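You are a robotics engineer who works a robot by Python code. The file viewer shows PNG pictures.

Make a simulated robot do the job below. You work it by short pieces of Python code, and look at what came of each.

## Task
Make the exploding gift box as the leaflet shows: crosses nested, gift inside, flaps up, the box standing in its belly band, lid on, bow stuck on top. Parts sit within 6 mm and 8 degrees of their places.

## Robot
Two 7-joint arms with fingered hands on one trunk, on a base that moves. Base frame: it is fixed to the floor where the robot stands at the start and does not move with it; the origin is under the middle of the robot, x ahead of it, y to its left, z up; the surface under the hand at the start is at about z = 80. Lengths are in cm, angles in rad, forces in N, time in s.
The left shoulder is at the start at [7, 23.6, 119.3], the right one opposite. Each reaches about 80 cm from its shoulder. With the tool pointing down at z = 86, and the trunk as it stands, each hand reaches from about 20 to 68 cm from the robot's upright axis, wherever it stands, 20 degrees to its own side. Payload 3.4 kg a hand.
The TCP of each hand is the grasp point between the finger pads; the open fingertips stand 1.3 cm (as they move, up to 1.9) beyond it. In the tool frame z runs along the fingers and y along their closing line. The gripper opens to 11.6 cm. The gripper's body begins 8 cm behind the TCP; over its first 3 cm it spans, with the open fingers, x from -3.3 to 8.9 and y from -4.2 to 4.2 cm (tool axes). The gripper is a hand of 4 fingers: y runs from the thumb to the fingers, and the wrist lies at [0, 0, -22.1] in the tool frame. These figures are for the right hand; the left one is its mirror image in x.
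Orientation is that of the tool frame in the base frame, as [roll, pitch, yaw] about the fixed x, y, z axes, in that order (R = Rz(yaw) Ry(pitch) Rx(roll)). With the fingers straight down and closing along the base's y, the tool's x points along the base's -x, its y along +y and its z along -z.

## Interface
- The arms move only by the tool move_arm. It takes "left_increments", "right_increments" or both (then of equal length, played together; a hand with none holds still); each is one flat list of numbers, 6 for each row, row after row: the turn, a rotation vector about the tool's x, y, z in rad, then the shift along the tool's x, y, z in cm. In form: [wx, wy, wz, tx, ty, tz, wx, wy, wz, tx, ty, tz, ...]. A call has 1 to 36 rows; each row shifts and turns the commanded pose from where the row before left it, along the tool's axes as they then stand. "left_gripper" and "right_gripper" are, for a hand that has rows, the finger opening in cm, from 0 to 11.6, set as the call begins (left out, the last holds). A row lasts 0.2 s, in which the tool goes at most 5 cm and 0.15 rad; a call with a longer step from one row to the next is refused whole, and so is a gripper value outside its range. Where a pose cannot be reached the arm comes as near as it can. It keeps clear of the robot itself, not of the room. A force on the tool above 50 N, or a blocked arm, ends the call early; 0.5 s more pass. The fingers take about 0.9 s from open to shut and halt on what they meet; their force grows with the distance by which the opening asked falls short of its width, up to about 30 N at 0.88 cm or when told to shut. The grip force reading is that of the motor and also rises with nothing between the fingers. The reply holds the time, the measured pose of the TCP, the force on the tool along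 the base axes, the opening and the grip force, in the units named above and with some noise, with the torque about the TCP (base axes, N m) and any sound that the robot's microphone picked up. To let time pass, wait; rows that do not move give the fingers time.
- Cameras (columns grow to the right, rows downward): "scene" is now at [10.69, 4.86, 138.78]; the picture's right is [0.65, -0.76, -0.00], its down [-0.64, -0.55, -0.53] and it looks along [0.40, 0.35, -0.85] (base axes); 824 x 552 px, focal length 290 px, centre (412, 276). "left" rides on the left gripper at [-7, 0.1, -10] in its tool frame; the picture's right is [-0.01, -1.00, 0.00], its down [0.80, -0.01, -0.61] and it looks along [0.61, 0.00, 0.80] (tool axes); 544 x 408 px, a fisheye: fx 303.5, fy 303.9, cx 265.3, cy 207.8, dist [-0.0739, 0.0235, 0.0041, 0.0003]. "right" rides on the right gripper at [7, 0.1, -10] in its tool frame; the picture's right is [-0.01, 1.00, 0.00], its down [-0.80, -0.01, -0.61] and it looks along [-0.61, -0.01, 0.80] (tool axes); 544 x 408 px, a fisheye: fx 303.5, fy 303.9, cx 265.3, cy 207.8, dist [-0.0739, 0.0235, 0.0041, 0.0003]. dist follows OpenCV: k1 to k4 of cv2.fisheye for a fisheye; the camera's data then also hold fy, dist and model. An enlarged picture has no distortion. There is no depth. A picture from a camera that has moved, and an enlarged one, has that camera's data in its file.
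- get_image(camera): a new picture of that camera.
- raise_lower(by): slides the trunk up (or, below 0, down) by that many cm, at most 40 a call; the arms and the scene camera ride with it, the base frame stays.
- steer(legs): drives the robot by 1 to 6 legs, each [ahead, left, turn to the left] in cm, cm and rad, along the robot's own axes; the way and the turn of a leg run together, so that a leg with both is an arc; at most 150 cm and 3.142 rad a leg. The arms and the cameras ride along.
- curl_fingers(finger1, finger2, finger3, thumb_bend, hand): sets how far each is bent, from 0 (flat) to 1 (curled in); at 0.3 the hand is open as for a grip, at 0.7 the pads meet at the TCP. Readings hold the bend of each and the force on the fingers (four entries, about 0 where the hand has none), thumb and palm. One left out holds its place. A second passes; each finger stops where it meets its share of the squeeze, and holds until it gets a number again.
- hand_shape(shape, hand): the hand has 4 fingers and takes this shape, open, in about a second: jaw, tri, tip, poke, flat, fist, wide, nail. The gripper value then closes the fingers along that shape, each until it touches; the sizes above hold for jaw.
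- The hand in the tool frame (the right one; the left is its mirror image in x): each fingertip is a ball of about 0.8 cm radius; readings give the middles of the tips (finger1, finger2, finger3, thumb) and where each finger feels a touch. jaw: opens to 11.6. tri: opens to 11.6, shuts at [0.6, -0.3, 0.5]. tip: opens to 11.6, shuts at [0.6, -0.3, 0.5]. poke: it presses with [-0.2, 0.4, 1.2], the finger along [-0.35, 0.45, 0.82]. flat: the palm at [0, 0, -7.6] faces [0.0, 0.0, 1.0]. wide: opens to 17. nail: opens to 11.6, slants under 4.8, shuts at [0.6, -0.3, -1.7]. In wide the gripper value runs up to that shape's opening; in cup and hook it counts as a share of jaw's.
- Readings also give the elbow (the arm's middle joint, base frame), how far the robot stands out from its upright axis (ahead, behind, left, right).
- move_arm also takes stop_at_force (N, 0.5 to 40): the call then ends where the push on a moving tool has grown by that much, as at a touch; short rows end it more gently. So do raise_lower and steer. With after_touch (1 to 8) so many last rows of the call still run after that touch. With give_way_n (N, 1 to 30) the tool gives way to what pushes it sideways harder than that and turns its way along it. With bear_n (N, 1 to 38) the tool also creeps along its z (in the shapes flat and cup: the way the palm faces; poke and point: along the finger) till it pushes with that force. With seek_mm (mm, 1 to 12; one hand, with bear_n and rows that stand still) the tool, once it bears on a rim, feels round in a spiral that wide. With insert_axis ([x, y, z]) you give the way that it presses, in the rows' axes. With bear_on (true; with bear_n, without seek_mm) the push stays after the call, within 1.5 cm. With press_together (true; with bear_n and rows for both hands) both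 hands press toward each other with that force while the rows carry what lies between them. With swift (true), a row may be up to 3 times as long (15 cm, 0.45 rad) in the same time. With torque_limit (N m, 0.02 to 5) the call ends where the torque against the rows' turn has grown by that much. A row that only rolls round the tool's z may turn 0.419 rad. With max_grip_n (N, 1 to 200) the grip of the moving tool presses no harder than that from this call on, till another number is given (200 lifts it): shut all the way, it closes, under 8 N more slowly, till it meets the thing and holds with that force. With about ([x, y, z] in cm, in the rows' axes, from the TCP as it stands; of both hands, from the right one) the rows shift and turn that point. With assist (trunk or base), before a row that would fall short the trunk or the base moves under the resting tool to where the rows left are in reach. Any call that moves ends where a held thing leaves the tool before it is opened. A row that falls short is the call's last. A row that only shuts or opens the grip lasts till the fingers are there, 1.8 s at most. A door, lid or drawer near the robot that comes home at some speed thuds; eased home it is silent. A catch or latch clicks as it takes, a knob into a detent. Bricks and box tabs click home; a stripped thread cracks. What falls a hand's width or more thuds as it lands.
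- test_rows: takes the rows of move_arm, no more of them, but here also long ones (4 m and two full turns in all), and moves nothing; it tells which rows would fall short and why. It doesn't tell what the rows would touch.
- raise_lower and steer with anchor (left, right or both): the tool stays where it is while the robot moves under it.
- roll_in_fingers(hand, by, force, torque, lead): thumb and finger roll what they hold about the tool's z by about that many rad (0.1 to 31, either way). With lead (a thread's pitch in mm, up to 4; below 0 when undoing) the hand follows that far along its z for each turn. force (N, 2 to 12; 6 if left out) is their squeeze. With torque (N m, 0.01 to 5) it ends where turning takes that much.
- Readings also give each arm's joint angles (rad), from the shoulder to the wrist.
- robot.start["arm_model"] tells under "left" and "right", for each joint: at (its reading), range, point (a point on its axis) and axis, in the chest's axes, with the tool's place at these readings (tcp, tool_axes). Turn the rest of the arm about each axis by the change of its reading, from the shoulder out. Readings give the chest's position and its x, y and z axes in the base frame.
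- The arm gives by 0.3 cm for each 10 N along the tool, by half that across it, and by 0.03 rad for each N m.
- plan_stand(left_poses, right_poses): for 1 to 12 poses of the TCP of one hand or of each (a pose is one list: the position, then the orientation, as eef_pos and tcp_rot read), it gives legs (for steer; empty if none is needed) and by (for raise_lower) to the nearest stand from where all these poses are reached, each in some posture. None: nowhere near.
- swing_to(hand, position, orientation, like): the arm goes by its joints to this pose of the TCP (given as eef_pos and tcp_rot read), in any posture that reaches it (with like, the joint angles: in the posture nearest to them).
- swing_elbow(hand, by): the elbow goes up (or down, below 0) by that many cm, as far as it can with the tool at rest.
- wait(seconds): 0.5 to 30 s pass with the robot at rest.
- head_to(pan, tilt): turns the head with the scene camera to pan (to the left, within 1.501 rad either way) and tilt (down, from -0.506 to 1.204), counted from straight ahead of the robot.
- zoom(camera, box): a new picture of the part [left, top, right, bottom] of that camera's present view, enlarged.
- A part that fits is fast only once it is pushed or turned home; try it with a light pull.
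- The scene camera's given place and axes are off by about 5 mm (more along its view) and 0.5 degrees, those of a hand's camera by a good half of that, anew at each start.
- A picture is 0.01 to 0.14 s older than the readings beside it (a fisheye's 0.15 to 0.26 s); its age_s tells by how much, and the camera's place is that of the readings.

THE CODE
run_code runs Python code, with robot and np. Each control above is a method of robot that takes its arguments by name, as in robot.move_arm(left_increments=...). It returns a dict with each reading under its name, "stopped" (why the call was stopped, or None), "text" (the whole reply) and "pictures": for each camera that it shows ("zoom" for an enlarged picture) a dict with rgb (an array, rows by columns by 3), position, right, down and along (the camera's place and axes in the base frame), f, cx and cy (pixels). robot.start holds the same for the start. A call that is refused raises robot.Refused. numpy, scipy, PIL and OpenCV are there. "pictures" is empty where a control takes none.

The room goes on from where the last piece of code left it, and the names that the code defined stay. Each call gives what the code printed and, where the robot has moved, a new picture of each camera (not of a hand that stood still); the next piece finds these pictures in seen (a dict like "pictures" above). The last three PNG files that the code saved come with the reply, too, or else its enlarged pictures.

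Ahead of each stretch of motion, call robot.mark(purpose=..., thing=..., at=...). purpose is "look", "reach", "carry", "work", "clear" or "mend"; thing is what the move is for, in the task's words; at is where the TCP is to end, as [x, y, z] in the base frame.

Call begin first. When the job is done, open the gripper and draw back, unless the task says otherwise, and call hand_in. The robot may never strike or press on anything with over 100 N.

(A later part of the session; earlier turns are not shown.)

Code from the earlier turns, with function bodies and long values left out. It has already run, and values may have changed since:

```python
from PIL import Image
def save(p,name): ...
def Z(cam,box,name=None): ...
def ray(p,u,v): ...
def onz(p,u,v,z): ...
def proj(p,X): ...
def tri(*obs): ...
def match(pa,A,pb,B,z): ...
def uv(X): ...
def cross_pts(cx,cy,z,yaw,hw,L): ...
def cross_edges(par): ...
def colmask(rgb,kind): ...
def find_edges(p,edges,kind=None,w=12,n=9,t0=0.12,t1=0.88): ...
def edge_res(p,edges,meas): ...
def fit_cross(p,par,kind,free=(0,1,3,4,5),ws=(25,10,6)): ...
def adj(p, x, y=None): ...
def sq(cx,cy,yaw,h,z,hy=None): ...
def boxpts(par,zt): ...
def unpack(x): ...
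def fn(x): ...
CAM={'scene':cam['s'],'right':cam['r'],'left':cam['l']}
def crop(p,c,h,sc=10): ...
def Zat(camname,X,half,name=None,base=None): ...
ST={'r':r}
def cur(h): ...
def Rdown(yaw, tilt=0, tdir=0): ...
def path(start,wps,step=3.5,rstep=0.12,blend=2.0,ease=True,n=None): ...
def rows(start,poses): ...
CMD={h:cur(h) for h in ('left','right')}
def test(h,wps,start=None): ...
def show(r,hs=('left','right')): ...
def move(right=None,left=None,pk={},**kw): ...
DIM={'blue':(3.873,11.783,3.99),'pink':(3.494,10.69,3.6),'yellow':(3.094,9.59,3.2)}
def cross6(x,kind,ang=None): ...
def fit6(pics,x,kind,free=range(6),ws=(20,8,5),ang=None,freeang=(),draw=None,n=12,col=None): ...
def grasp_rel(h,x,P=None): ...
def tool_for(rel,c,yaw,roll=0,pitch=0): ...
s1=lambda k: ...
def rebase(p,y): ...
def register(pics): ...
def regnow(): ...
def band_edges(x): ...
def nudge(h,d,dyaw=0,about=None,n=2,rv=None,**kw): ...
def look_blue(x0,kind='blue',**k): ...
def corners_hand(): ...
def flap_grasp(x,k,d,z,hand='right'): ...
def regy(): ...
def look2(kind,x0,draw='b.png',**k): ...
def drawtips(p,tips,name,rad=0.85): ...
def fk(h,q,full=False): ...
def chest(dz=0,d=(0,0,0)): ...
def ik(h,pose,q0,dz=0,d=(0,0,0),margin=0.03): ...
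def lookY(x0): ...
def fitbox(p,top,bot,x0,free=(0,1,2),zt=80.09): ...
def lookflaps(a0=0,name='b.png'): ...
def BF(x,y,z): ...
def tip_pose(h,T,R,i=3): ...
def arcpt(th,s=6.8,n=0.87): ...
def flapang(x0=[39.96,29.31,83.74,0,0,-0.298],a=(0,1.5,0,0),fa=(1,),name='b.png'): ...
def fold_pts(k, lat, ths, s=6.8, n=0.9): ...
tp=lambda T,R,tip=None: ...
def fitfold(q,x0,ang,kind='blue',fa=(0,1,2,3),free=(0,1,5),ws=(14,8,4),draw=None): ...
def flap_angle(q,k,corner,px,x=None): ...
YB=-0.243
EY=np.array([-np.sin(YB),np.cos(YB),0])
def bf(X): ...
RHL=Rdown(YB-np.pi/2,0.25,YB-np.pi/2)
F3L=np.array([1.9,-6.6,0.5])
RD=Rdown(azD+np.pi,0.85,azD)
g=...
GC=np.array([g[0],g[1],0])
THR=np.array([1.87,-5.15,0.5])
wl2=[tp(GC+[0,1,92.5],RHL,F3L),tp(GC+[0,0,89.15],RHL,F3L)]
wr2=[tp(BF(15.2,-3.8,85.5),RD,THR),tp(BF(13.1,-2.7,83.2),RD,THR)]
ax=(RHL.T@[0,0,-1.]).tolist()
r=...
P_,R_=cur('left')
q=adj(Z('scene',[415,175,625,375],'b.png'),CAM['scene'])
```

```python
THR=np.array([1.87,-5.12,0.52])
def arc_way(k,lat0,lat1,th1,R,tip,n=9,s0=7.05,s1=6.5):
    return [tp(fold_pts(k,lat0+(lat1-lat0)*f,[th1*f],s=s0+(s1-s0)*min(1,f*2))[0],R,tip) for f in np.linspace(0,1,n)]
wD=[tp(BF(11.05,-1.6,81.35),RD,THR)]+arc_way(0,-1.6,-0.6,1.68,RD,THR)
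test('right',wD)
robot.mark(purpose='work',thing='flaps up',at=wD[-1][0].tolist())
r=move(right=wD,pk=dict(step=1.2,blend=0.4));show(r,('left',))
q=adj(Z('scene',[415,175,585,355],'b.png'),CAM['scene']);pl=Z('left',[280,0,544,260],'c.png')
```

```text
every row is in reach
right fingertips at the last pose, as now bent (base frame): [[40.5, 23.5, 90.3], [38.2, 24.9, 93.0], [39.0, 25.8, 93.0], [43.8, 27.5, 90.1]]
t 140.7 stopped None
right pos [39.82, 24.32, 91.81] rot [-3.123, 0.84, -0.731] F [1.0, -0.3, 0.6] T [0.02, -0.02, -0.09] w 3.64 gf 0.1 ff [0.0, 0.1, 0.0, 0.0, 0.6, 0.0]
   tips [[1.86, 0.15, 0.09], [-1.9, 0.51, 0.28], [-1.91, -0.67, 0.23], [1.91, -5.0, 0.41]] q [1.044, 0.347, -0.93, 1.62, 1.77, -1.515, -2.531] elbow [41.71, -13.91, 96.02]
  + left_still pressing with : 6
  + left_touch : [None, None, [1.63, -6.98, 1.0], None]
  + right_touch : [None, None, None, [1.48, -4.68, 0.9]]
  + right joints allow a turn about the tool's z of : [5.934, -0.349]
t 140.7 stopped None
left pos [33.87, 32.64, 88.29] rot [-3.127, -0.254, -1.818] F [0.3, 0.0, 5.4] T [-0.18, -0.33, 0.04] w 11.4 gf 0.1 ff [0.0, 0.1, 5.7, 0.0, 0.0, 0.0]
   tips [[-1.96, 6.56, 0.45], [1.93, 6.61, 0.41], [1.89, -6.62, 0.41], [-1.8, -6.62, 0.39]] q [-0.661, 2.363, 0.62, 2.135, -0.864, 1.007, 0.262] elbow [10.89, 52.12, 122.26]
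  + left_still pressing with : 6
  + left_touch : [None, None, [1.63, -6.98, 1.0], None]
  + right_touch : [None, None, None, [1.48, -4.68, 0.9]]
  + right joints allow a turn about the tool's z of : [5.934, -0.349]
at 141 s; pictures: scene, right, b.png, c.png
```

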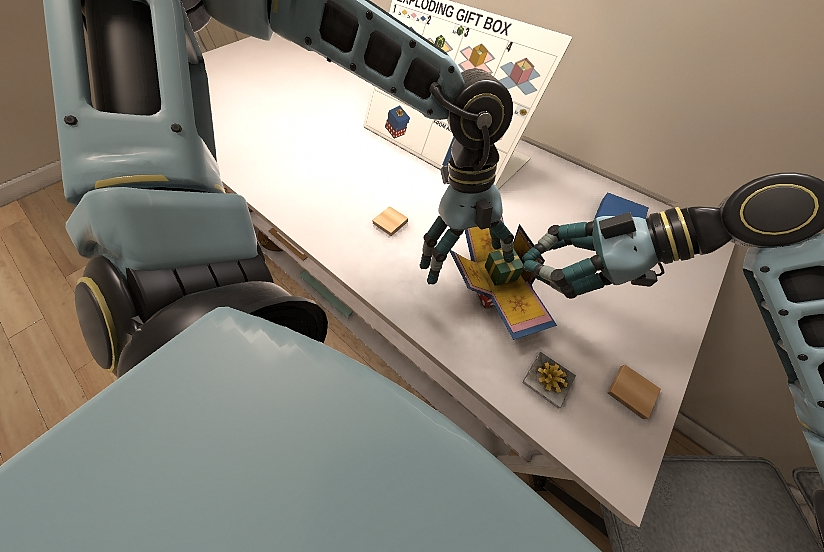

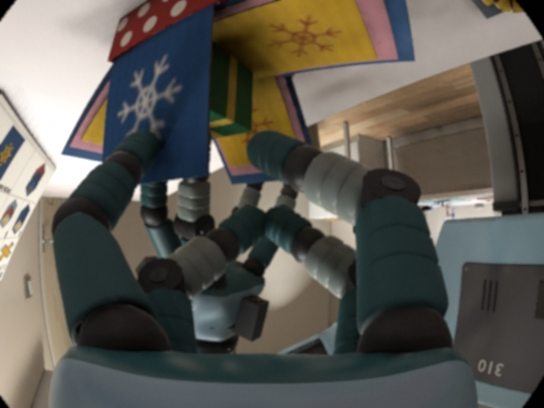

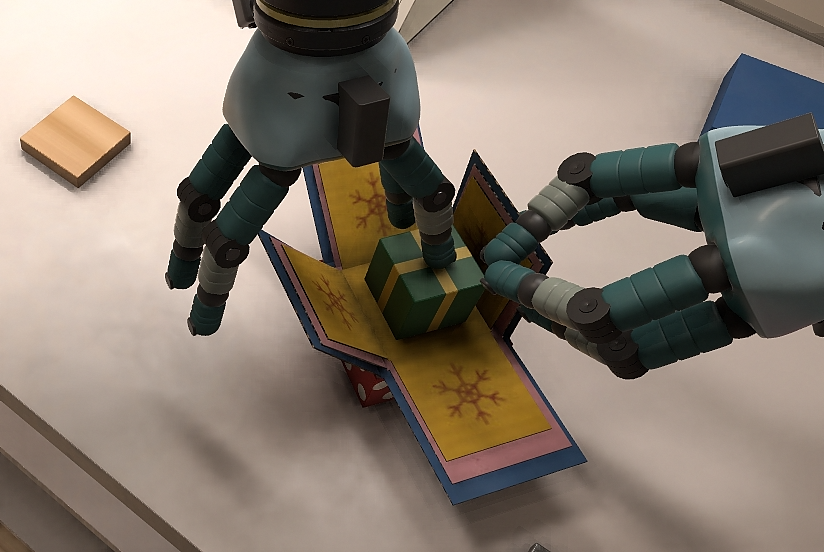

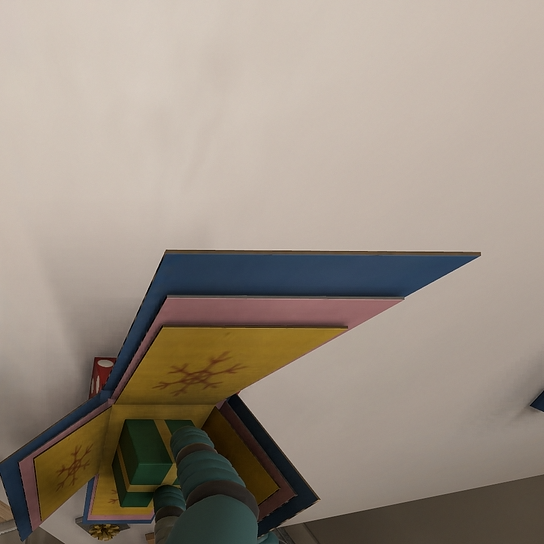

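```python
print(flap_angle(q,0,1,(474,150)))
RC=Rdown(YB-np.pi/2,0.85,YB+np.pi/2);F1R=np.array([1.87,5.15,0.5])
w=[tp(T,RD,THR) for T in fold_pts(0,-0.8,np.linspace(1.45,0.65,4),s=6.7)]+[tp(BF(13.5,-4,88.5),RD,THR),tp(BF(3,-15.5,89),RC,F1R)]
wC0=[tp(BF(1.2,-15,85.4),RC,F1R),tp(BF(1.2,-13.2,83.4),RC,F1R)]
wC=[tp(BF(1.0,-11.05,81.35),RC,F1R)]+arc_way(3,1.0,0.5,1.68,RC,F1R)
test('right',w+wC0+wC)
robot.mark(purpose='reach',thing='flaps',at=wC0[-1][0].tolist())
r=move(right=w,pk=dict(step=1.8,rstep=0.11,blend=0.8));show(r,('left',))
r=robot.curl_fingers(hand='right',finger1=0.4,thumb_bend=0.74);ST['r']=r;print(r['right_bend'],r['right_fingertips'])
q=adj(Z('scene',[415,175,585,355],'b.png'),CAM['scene'])
qb=adj(Z('scene',[515,345,585,415],'a.png'),CAM['scene']);lb=adj(Z('left',[275,235,365,300],'c.png'),CAM['left'])
```

```text
[0.28 1.66]
every row is in reach
right fingertips at the last pose, as now bent (base frame): [[44.2, 23.5, 90.3], [44.3, 26.2, 93.0], [45.5, 25.8, 93.1], [49.4, 22.7, 89.8]]
t 145.1 stopped None
right pos [44.17, 12.88, 90.53] rot [-3.125, 0.856, -1.805] F [-0.5, 0.3, -0.1] T [0.04, -0.01, -0.03] w 4.25 gf 0.0 ff [0.1, 0.0, 0.0, 0.0, 0.0, 0.0]
   tips [[1.94, 0.04, 0.04], [-1.9, 0.51, 0.28], [-1.91, -0.67, 0.23], [1.55, -5.58, 0.55]] q [0.707, 1.04, -0.775, 2.438, 1.147, -1.03, -1.379] elbow [34.81, -32.26, 96.79]
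  + left_still pressing with : 6
  + left_touch : [None, None, [1.58, -6.93, 1.03], None]
  + right joints allow a turn about the tool's z of : [5.061, -1.745]
t 145.1 stopped None
left pos [33.88, 32.63, 88.3] rot [-3.127, -0.252, -1.816] F [-0.1, 0.8, 6.8] T [-0.18, -0.42, 0.01] w 11.41 gf 0.1 ff [0.1, 0.0, 6.6, 0.0, 0.0, 0.0]
   tips [[-1.96, 6.56, 0.45], [1.93, 6.61, 0.41], [1.91, -6.54, 0.52], [-1.8, -6.62, 0.39]] q [-0.66, 2.363, 0.62, 2.131, -0.862, 1.009, 0.258] elbow [10.76, 52.1, 122.09]
  + left_still pressing with : 6
  + left_touch : [None, None, [1.58, -6.93, 1.03], None]
  + right joints allow a turn about the tool's z of : [5.061, -1.745]
[0.4, 0.71, 0.71, 0.74] [[1.95, 5.14, 0.54], [-1.9, 0.51, 0.28], [-1.91, -0.67, 0.23], [1.83, -0.22, 0.19]]
at 147 s; pictures: scene, right, b.png, a.png, c.png
```

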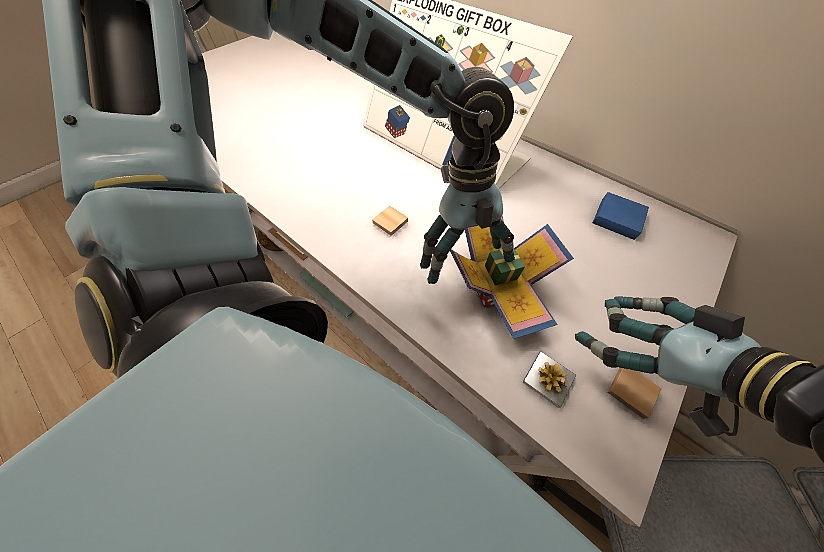

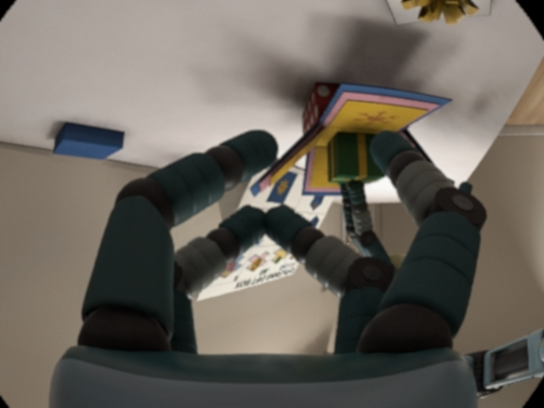

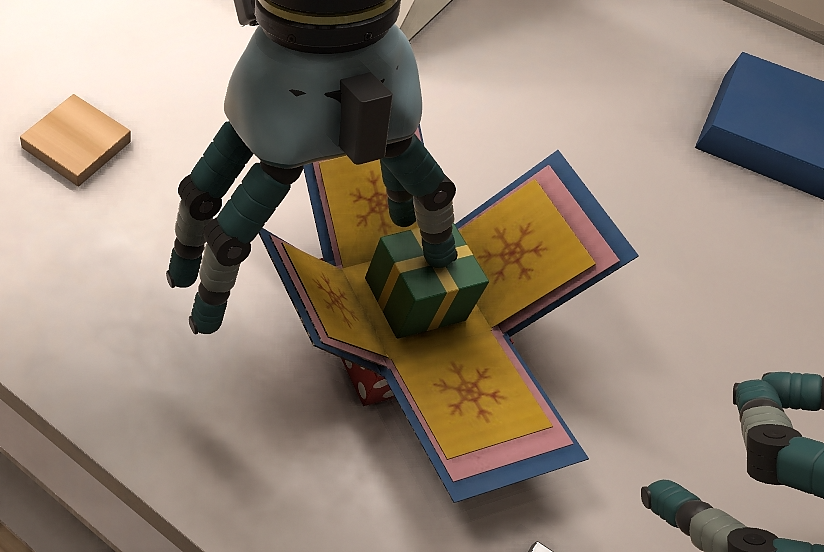

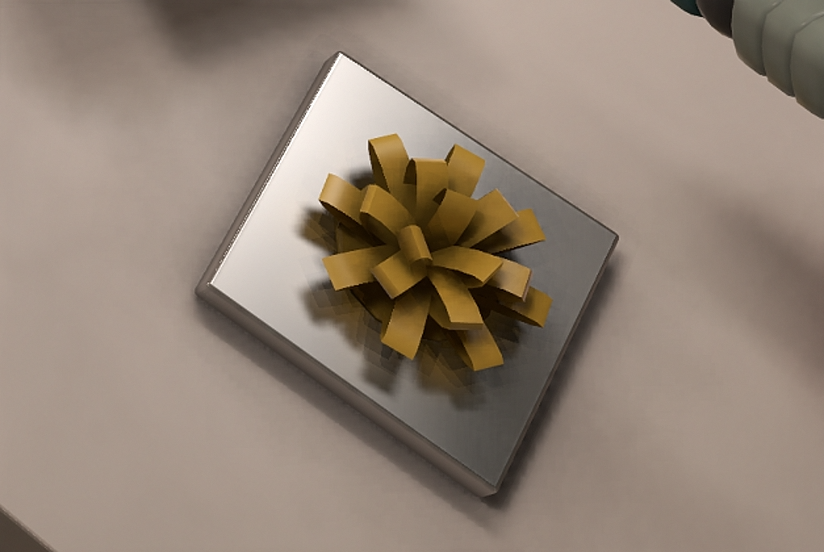

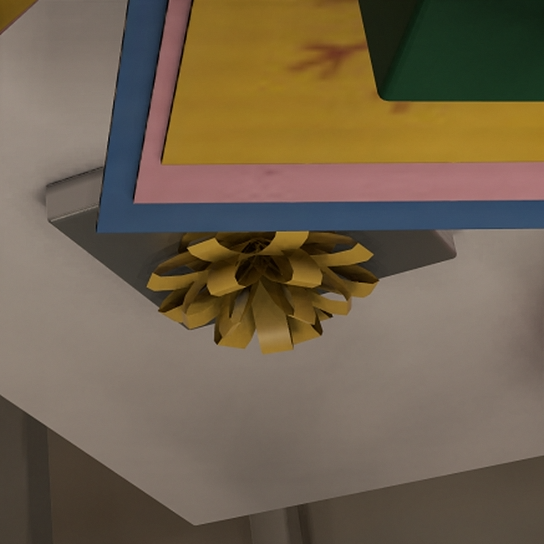

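```python
print('block',[np.round(onz(qb,*p_,80.7),2) for p_ in [(339,52),(619,237),(496,489),(209,284)]],onz(qb,195,294,80.09),'bow top',tri((qb,415,245),(lb,275,335)))
print(flap_angle(q,0,0,(638,257)),flap_angle(q,2,1,(316,345)))
robot.mark(purpose='work',thing='flaps up',at=wC[-1][0].tolist())
r=move(right=wC0,pk=dict(step=1.8,blend=0.6))
P_,R_=cur('right');T=bf(P_+R_@r['right_fingertips'][0]);print(T)
if abs(T[1]+13.2)<0.5 and not r['stopped']:
    r=move(right=wC,pk=dict(step=1.2,blend=0.4));show(r,('left',))
q=adj(Z('scene',[415,175,585,355],'b.png'),CAM['scene'])
```

```text
block [array([37.27, 15.21, 80.7 ]), array([39.31,  9.62, 80.7 ]), array([33.78,  7.65, 80.7 ]), array([31.77, 13.2 , 80.7 ])] [31.67  13.191 80.09 ] bow top (array([35.173, 11.618, 82.695]), [0.42, 0.42])
[1.33 0.81] [0.79 0.88]
t 148.8 stopped None
right pos [43.2, 15.61, 84.94] rot [-3.125, 0.856, -1.804] F [0.2, -0.3, -0.5] T [0.01, -0.01, 0.01] w 3.86 gf 0.1 ff [0.1, 0.1, 0.0, 0.0, 0.0, 0.0]
   tips [[1.95, 5.14, 0.54], [-1.9, 0.51, 0.28], [-1.91, -0.67, 0.23], [1.83, -0.22, 0.19]] q [0.611, 0.93, -0.909, 2.381, 0.899, -0.974, -1.354] elbow [34.42, -30.22, 93.85]
  + left_still pressing with : 6
  + left_touch : [None, None, [1.6, -6.81, 0.88], None]
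  + right joints allow a turn about the tool's z of : [4.538, -3.142]
[  1.448 -13.229  83.058]
t 152.6 stopped None
right pos [44.35, 24.31, 91.29] rot [-3.094, 0.854, -1.759] F [-3.5, -18.3, -20.8] T [0.05, -1.0, 0.93] w 3.62 gf 14.3 ff [27.4, 0.1, 0.1, 0.1, 0.0, 0.0]
   tips [[1.95, 4.89, 0.41], [-1.9, 0.51, 0.28], [-1.91, -0.67, 0.23], [1.83, -0.22, 0.19]] q [0.895, 0.548, -0.963, 2.166, 0.911, -1.218, -1.293] elbow [39.8, -19.99, 93.51]
  + left_still pressing with : 6
  + left_touch : [None, None, [1.91, -7.38, 0.56], [-1.29, -6.06, 0.56]]
  + right_touch : [[1.16, 5.17, -2.13], None, None, None]
  + right joints allow a turn about the tool's z of : [3.142, -4.363]
t 152.6 stopped None
left pos [34.47, 32.99, 90.78] rot [-3.05, -0.268, -1.79] F [4.5, 24.6, 36.0] T [-1.4, -2.5, 1.76] w 11.45 gf 0.0 ff [0.1, 0.1, 44.7, 0.0, 10.4, 0.1]
   tips [[-1.96, 6.56, 0.45], [1.91, 6.62, 0.48], [1.91, -7.36, 0.1], [-1.77, -6.0, 0.64]] q [-0.579, 2.295, 0.613, 2.154, -0.857, 1.011, 0.279] elbow [8.74, 53.13, 122.3]
  + left_still pressing with : 6
  + left_touch : [None, None, [1.91, -7.38, 0.56], [-1.29, -6.06, 0.56]]
  + right_touch : [[1.16, 5.17, -2.13], None, None, None]
  + right joints allow a turn about the tool's z of : [3.142, -4.363]
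at 153 s; pictures: scene, right, left, b.png
```

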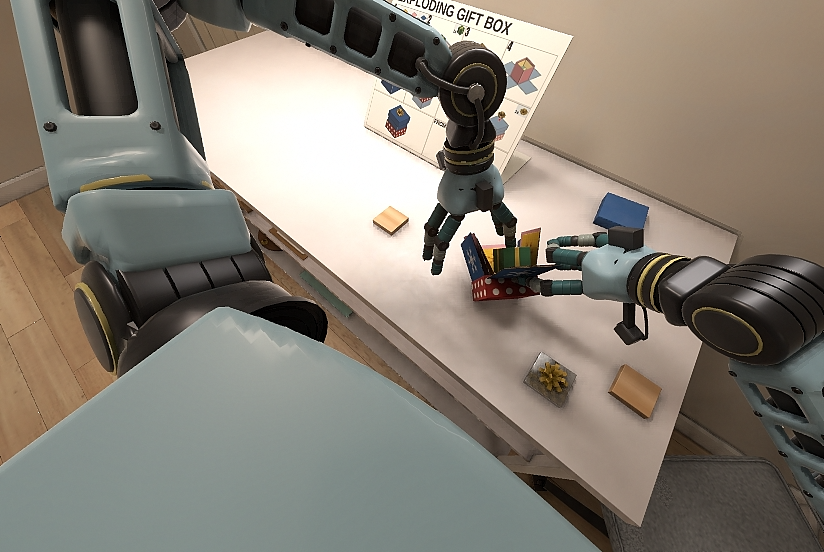

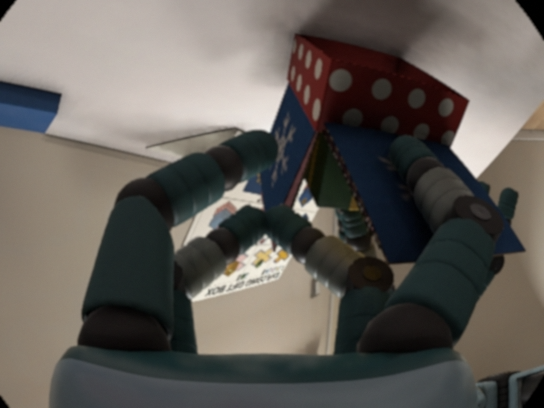

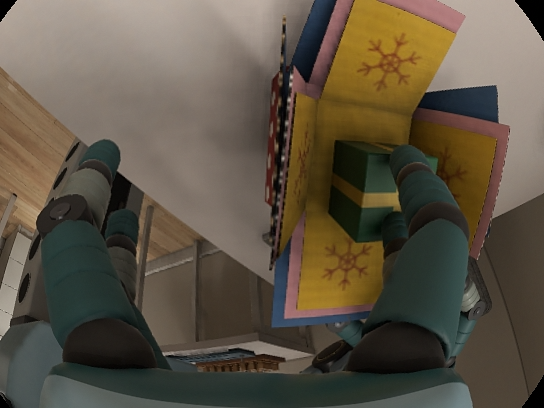

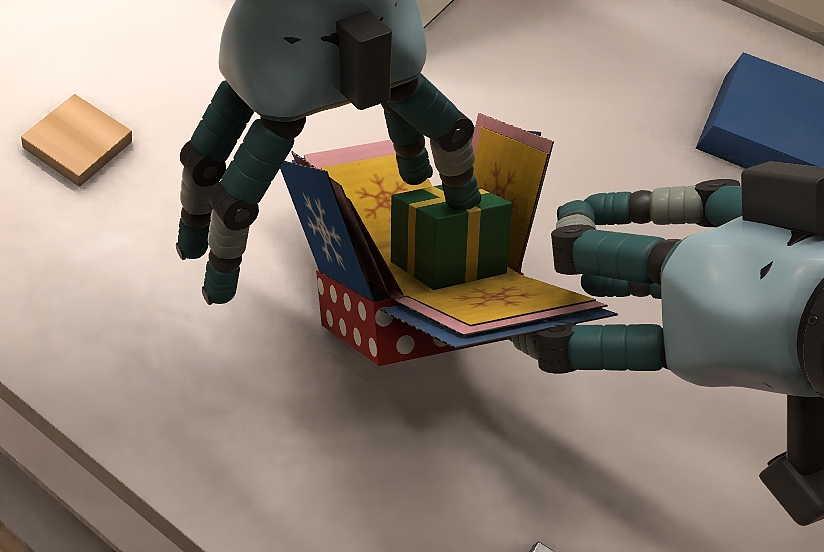

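```python
qs=adj(Z('scene',[450,215,565,315],'b.png'),CAM['scene']);rr=adj(Z('right',[240,20,530,290],'a.png'),CAM['right']);ll=adj(Z('left',[250,0,530,340],'c.png'),CAM['left'])
for h in ('left','right'):
    P_,R_=cur(h);print(h,[np.round(bf(P_+R_@t),2) for t in r[h+'_fingertips']],CMD[h][0],P_)
```

```text
left [array([-12.61,   3.85,  89.25]), array([-12.58,   0.11,  90.24]), array([ 1.29,  0.88, 91.84]), array([-0.09,  4.22, 90.23])] [33.84 32.64 88.31] [34.47 32.99 90.78]
right [array([ 0.78, -4.71, 89.4 ]), array([ 5.02, -2.2 , 92.52]), array([ 6.2 , -2.21, 92.6 ]), array([ 5.88, -4.7 , 89.79])] [44.35 24.31 91.29] [44.35 24.31 91.29]
at 158 s; pictures: b.png, a.png, c.png
```

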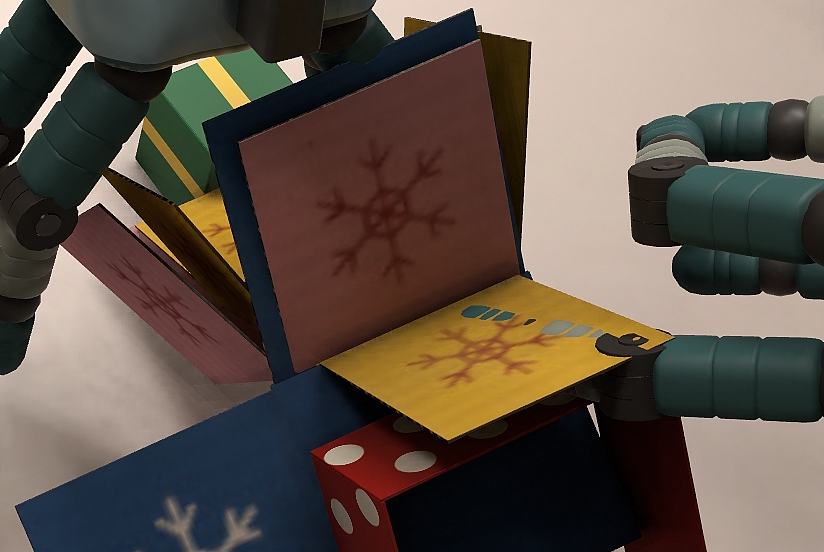

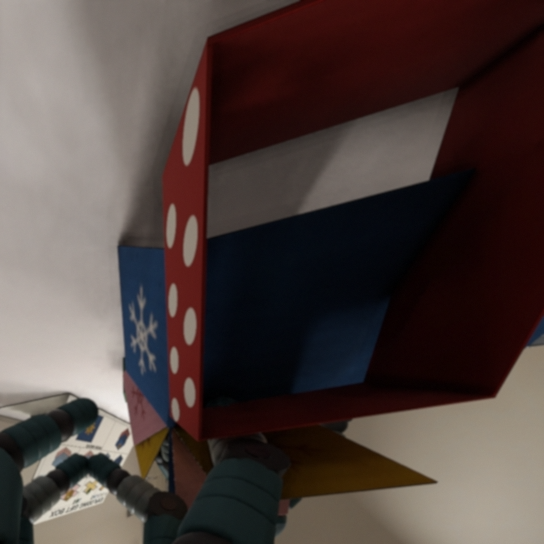

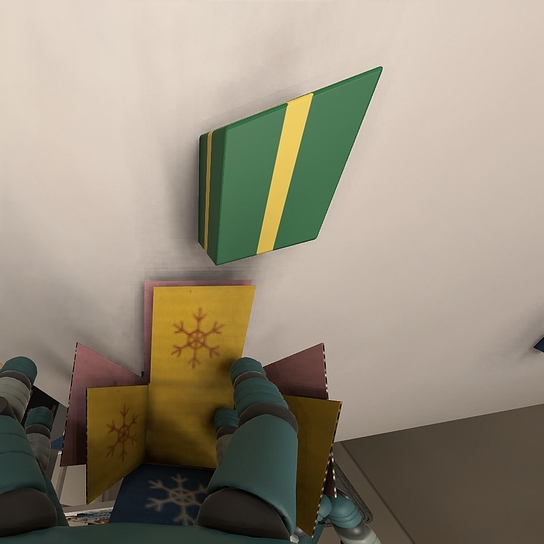

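```python
def allpics():
    out={}
    for c in ('scene','right','left'):
        out[c]=robot.get_image(camera=c)['pictures'][c]
    return out
A_=allpics()
save(A_['scene'],'a.png');Image.fromarray(np.hstack([A_['right']['rgb'],A_['left']['rgb']])).save('c.png')
qs=adj(Z('scene',[400,180,620,370],'b.png'),CAM['scene'])
```

```text
at 164 s; pictures: a.png, c.png, b.png
```

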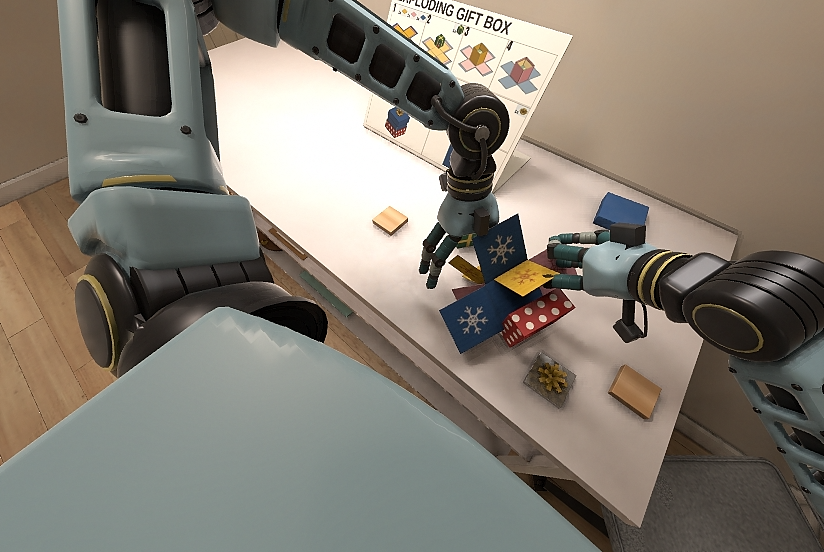

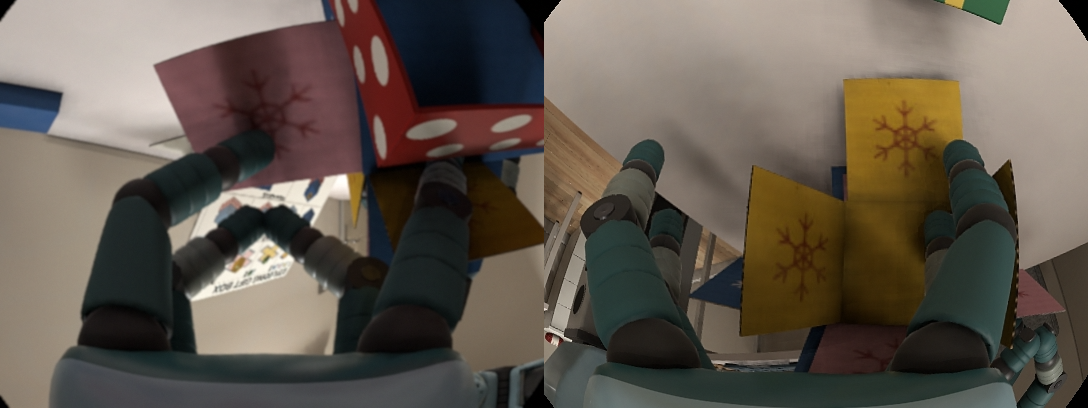

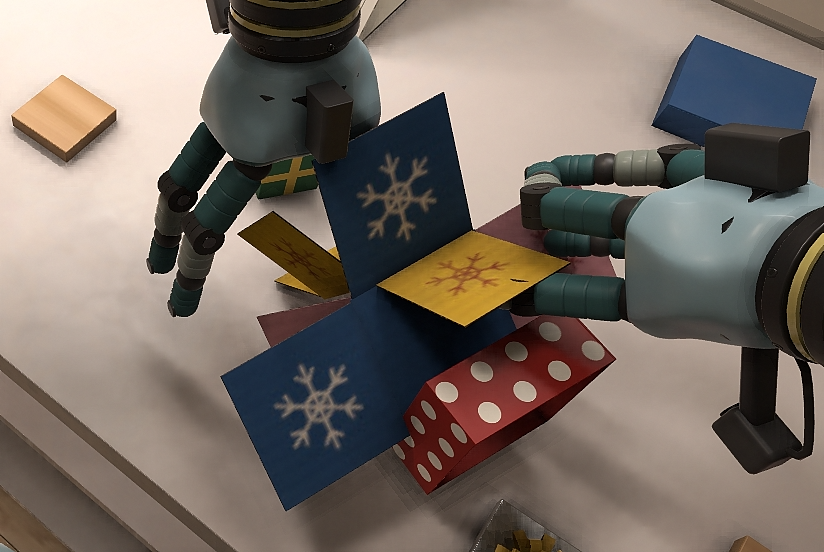

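```python
CMD['left']=(np.array([33.88,32.63,88.0]),RHL);CMD['right']=wC[-1]
robot.mark(purpose='mend',thing='crosses',at=(CMD['right'][0]-10*EY).tolist())
r=move(right=[(CMD['right'][0]-10*EY+[0,0,0.5],RC)],left=[(CMD['left'][0]+[0,0,10]+1.5*EY,RHL)],pk=dict(step=1.2))
print(r['text'][-300:])
qs=adj(Z('scene',[400,170,620,370],'b.png'),CAM['scene'])
```

```text
t 166.9 stopped None
right pos [42.13, 14.91, 92.15] rot [-3.123, 0.857, -1.804] F [1.0, -0.5, 0.4] T [-0.01, 0.02, 0.0] w 6.47 gf 0.1 ff [0.1, 0.0, 0.0, 0.0, 0.0, 0.1]
   tips [[1.95, 7.77, 0.11], [-1.9, 0.51, 0.28], [-1.88, -0.77, 0.28], [1.91, -0.28, 0.18]] q [0.745, 0.925, -0.78, 2.477, 1.077, -1.15, -1.278] elbow [36.25, -29.75, 95.69]
left pos [34.21, 34.01, 96.69] rot [-3.141, -0.248, -1.816] F [0.4, 0.5, -0.1] T [-0.02, -0.03, -0.01] w 11.53 gf 0.1 ff [0.0, 0.0, 0.0, 0.0, 0.0, 0.0]
   tips [[-1.96, 6.56, 0.45], [1.91, 6.62, 0.48], [1.9, -6.8, 0.39], [-1.87, -6.54, 0.51]] q [-0.555, 2.3, 0.745, 2.028, -0.756, 1.29, 0.239] elbow [8.45, 52.54, 123.07]
  + left joints allow a turn about the tool's z of : [3.316, -2.967]
  + right joints allow a turn about the tool's z of : [4.887, -1.745]
's z of: [4.887, -1.745]
trunk travel left (down, up): [-58.1, 35.9]
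robot x, y, heading: [2.97, 6.36, 0.305]
stands out: [46.4, 26.3, 50.3, 51.5]
chest position: [3.23, 6.17, 107.44]
chest axes: [[0.9529, 0.3032, -0.0022], [-0.3032, 0.9529, 0.0], [0.0021, 0.0007, 1.0]]
head pan, tilt: [0.71, 1.007]
at 167 s; pictures: scene, right, left, b.png
```

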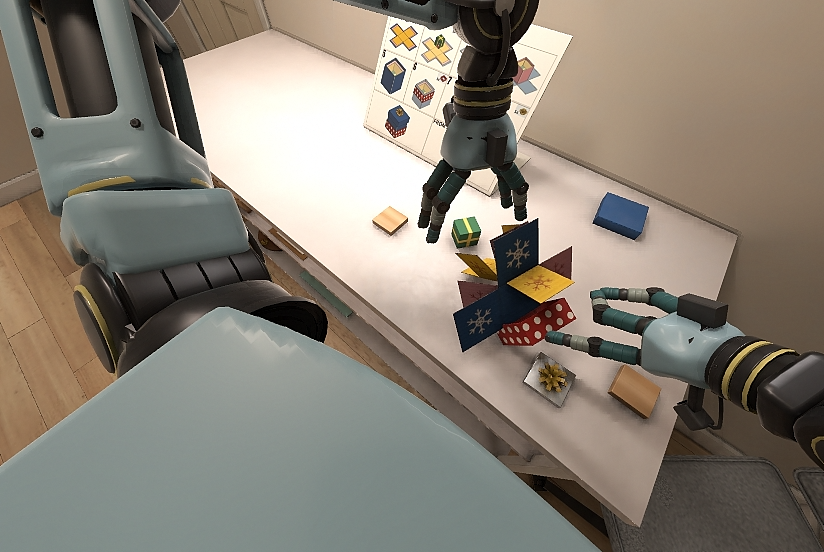

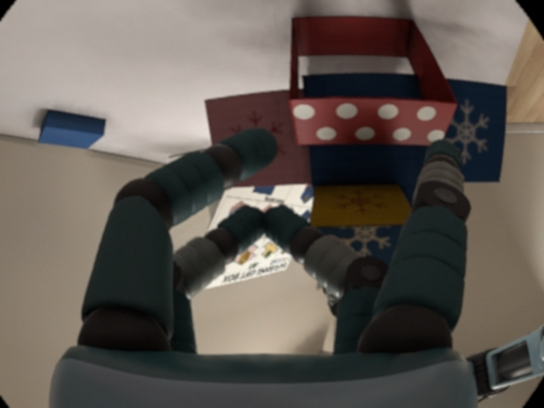

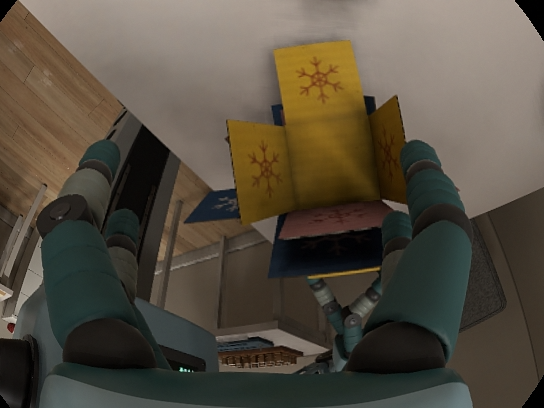

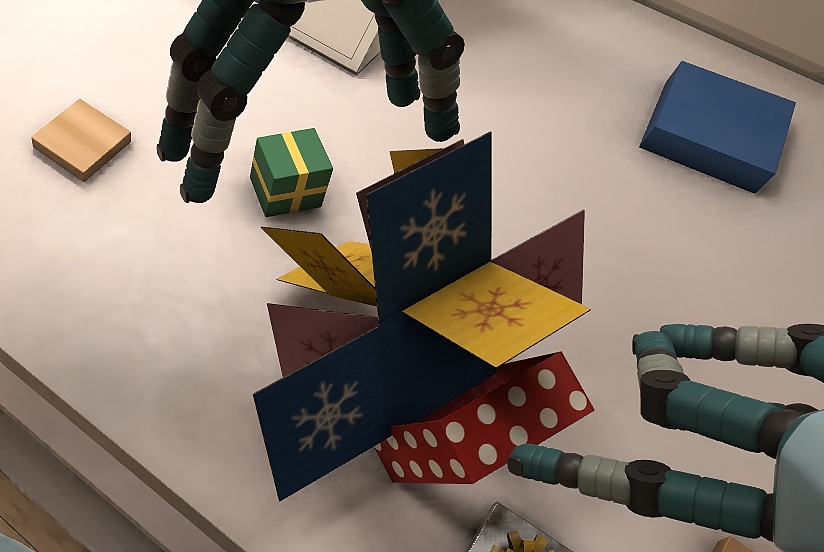

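```python
q1=adj(Z('scene',[440,205,590,360],'b.png'),CAM['scene']);r1=adj(Z('right',[190,0,520,270],'a.png'),CAM['right']);l1=adj(Z('left',[170,20,470,310],'c.png'),CAM['left'])
```

```text
at 173 s; pictures: b.png, a.png, c.png
```

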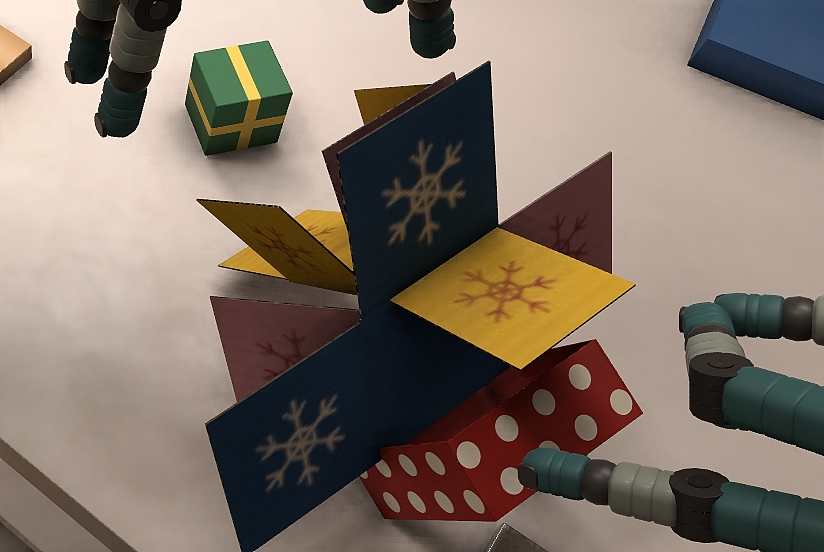

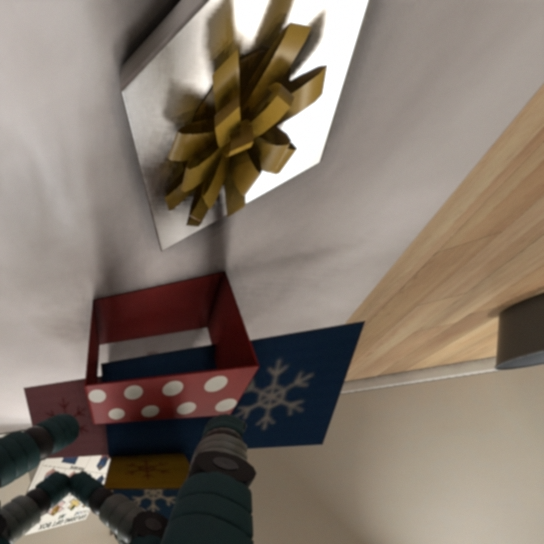

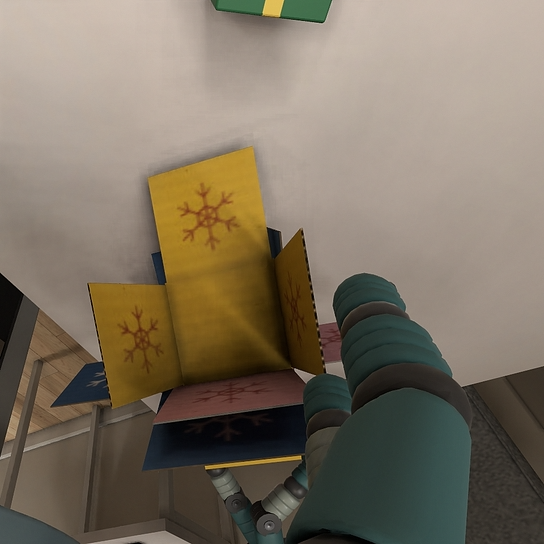

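```python
r=robot.wait(seconds=2);ST['r']=r;print(r['clock'],r['right_fingertips'],r['right_bend'],[k for k in r if k not in robot.start])
q1=adj(Z('scene',[430,205,600,375],'b.png'),CAM['scene']);r1=adj(Z('right',[200,60,480,270],'a.png'),CAM['right']);l1=adj(Z('left',[170,20,470,310],'c.png'),CAM['left'])
```

```text
178.8 [[1.95, 7.77, 0.11], [-1.9, 0.51, 0.28], [-1.88, -0.77, 0.28], [1.91, -0.28, 0.18]] [0.17, 0.71, 0.71, 0.74] ['left_mean force', 'right_mean force']
at 181 s; pictures: scene, b.png, a.png, c.png
```

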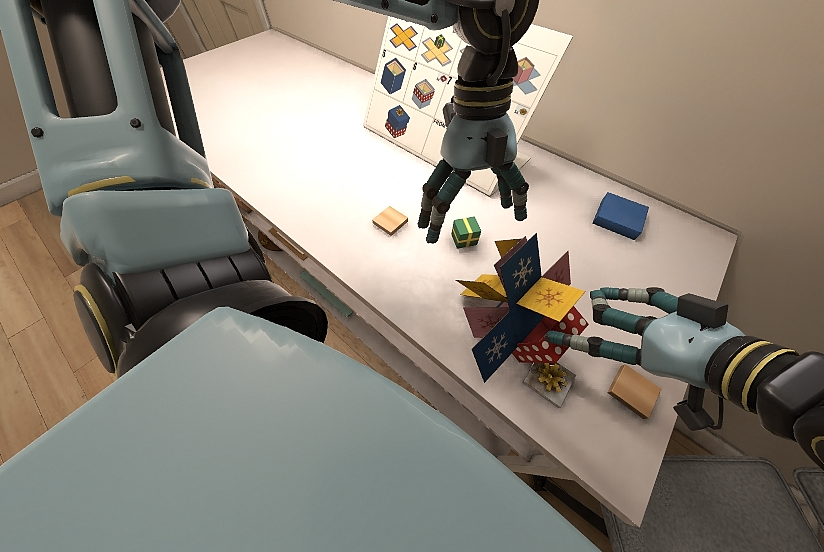

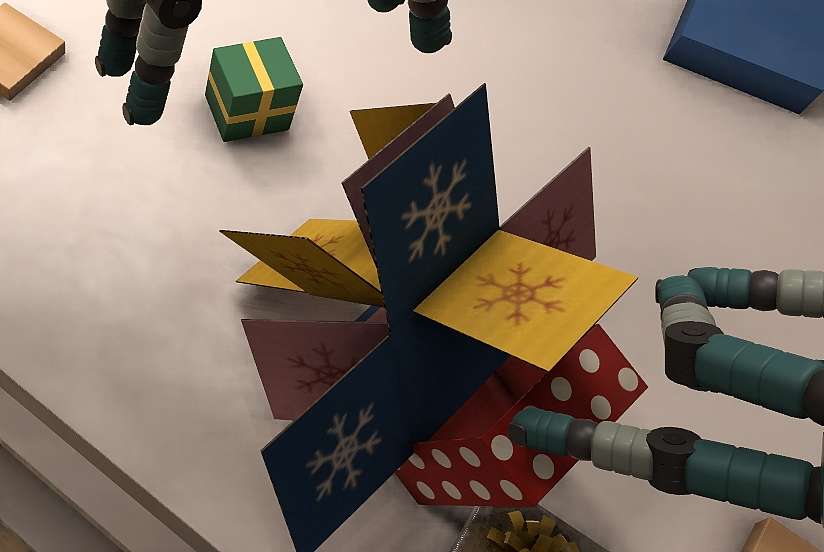

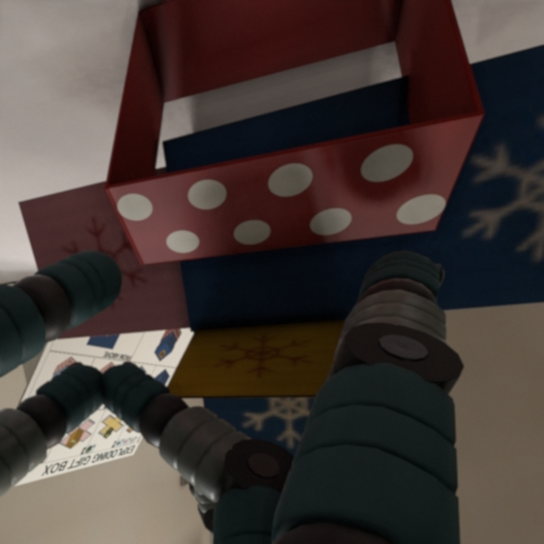

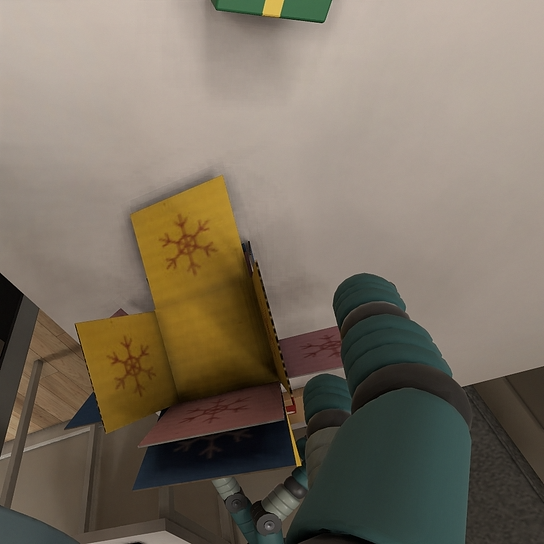

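```python
import inspect
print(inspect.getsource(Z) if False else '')
ps=robot.get_image(camera='scene')
pz=Z('scene',[440,200,600,340],'a.png')
pl=robot.get_image(camera='left')['pictures']['left']
pr=robot.get_image(camera='right')['pictures']['right']
from PIL import Image
Image.fromarray(pl['rgb']).resize((1088,816),Image.LANCZOS).save('l.png')
Image.fromarray(pr['rgb']).resize((1088,816),Image.LANCZOS).save('r.png')
print(ps['text'][:300])
```

```text
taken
at 186 s; pictures: a.png, l.png, r.png
```

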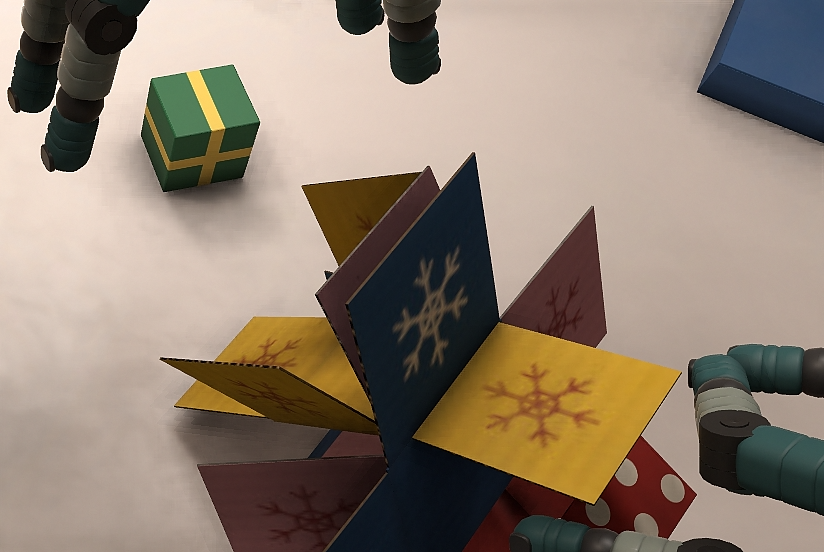

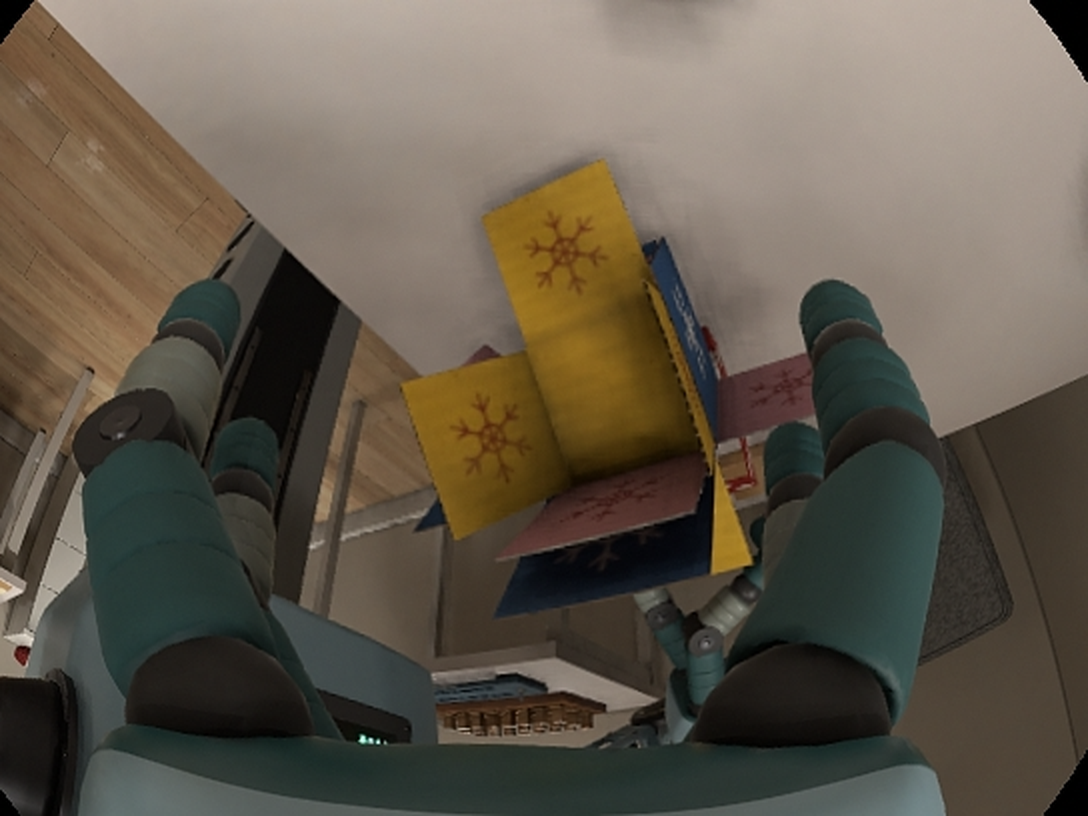

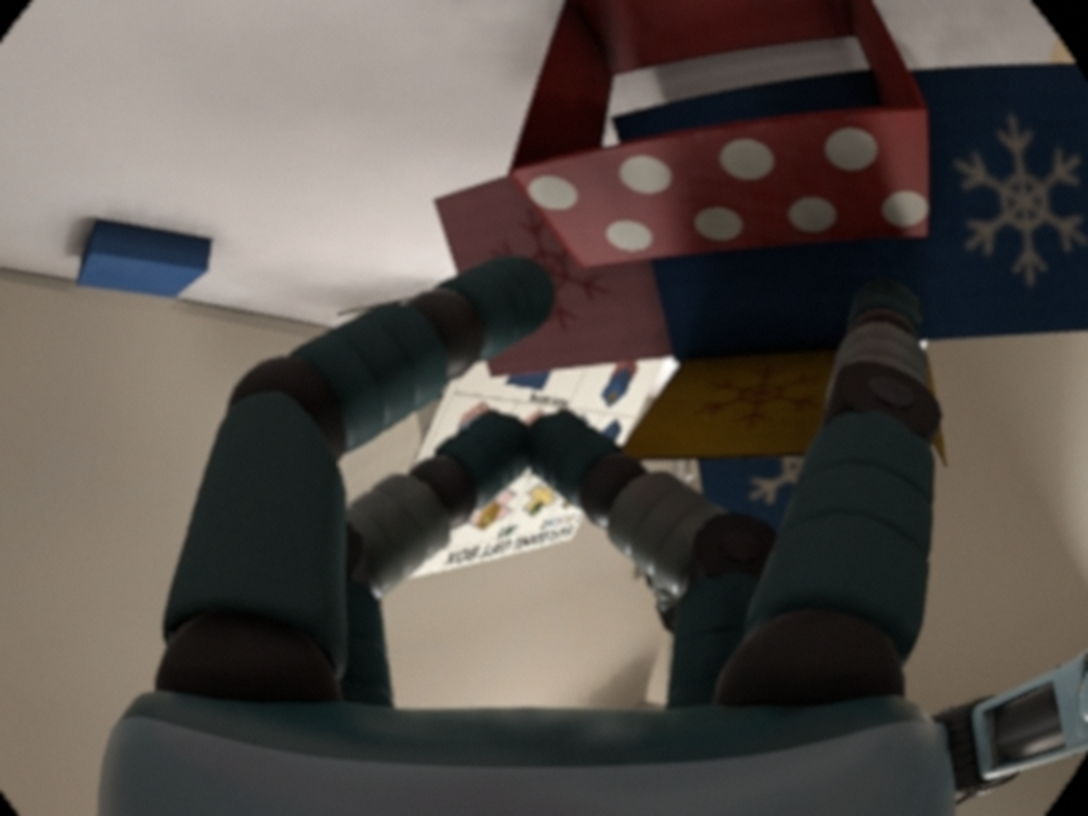

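```python
pz=Z('scene',[450,235,630,400],'a.png')
PZ=pz
print(type(pz), pz.keys() if hasattr(pz,'keys') else '')
Image.open('a.png').resize((1236,828),Image.LANCZOS).save('a2.png')
print(Image.open('a.png').size)
import dis
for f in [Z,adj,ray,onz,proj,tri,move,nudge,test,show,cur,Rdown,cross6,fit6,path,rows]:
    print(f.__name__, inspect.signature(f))
print(DIM)
```

```text
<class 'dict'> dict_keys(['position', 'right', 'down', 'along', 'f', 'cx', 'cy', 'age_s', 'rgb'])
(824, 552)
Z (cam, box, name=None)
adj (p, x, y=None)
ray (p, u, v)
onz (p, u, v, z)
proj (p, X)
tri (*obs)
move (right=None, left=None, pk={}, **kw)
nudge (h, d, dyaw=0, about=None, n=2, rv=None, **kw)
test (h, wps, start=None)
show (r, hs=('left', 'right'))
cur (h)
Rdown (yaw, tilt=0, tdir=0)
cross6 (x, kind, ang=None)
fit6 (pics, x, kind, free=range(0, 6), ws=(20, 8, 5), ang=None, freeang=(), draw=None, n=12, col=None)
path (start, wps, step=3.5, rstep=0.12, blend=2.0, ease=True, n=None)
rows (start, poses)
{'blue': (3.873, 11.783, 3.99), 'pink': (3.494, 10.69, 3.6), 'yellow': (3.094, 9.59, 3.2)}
at 190 s; pictures: a.png, a2.png
```

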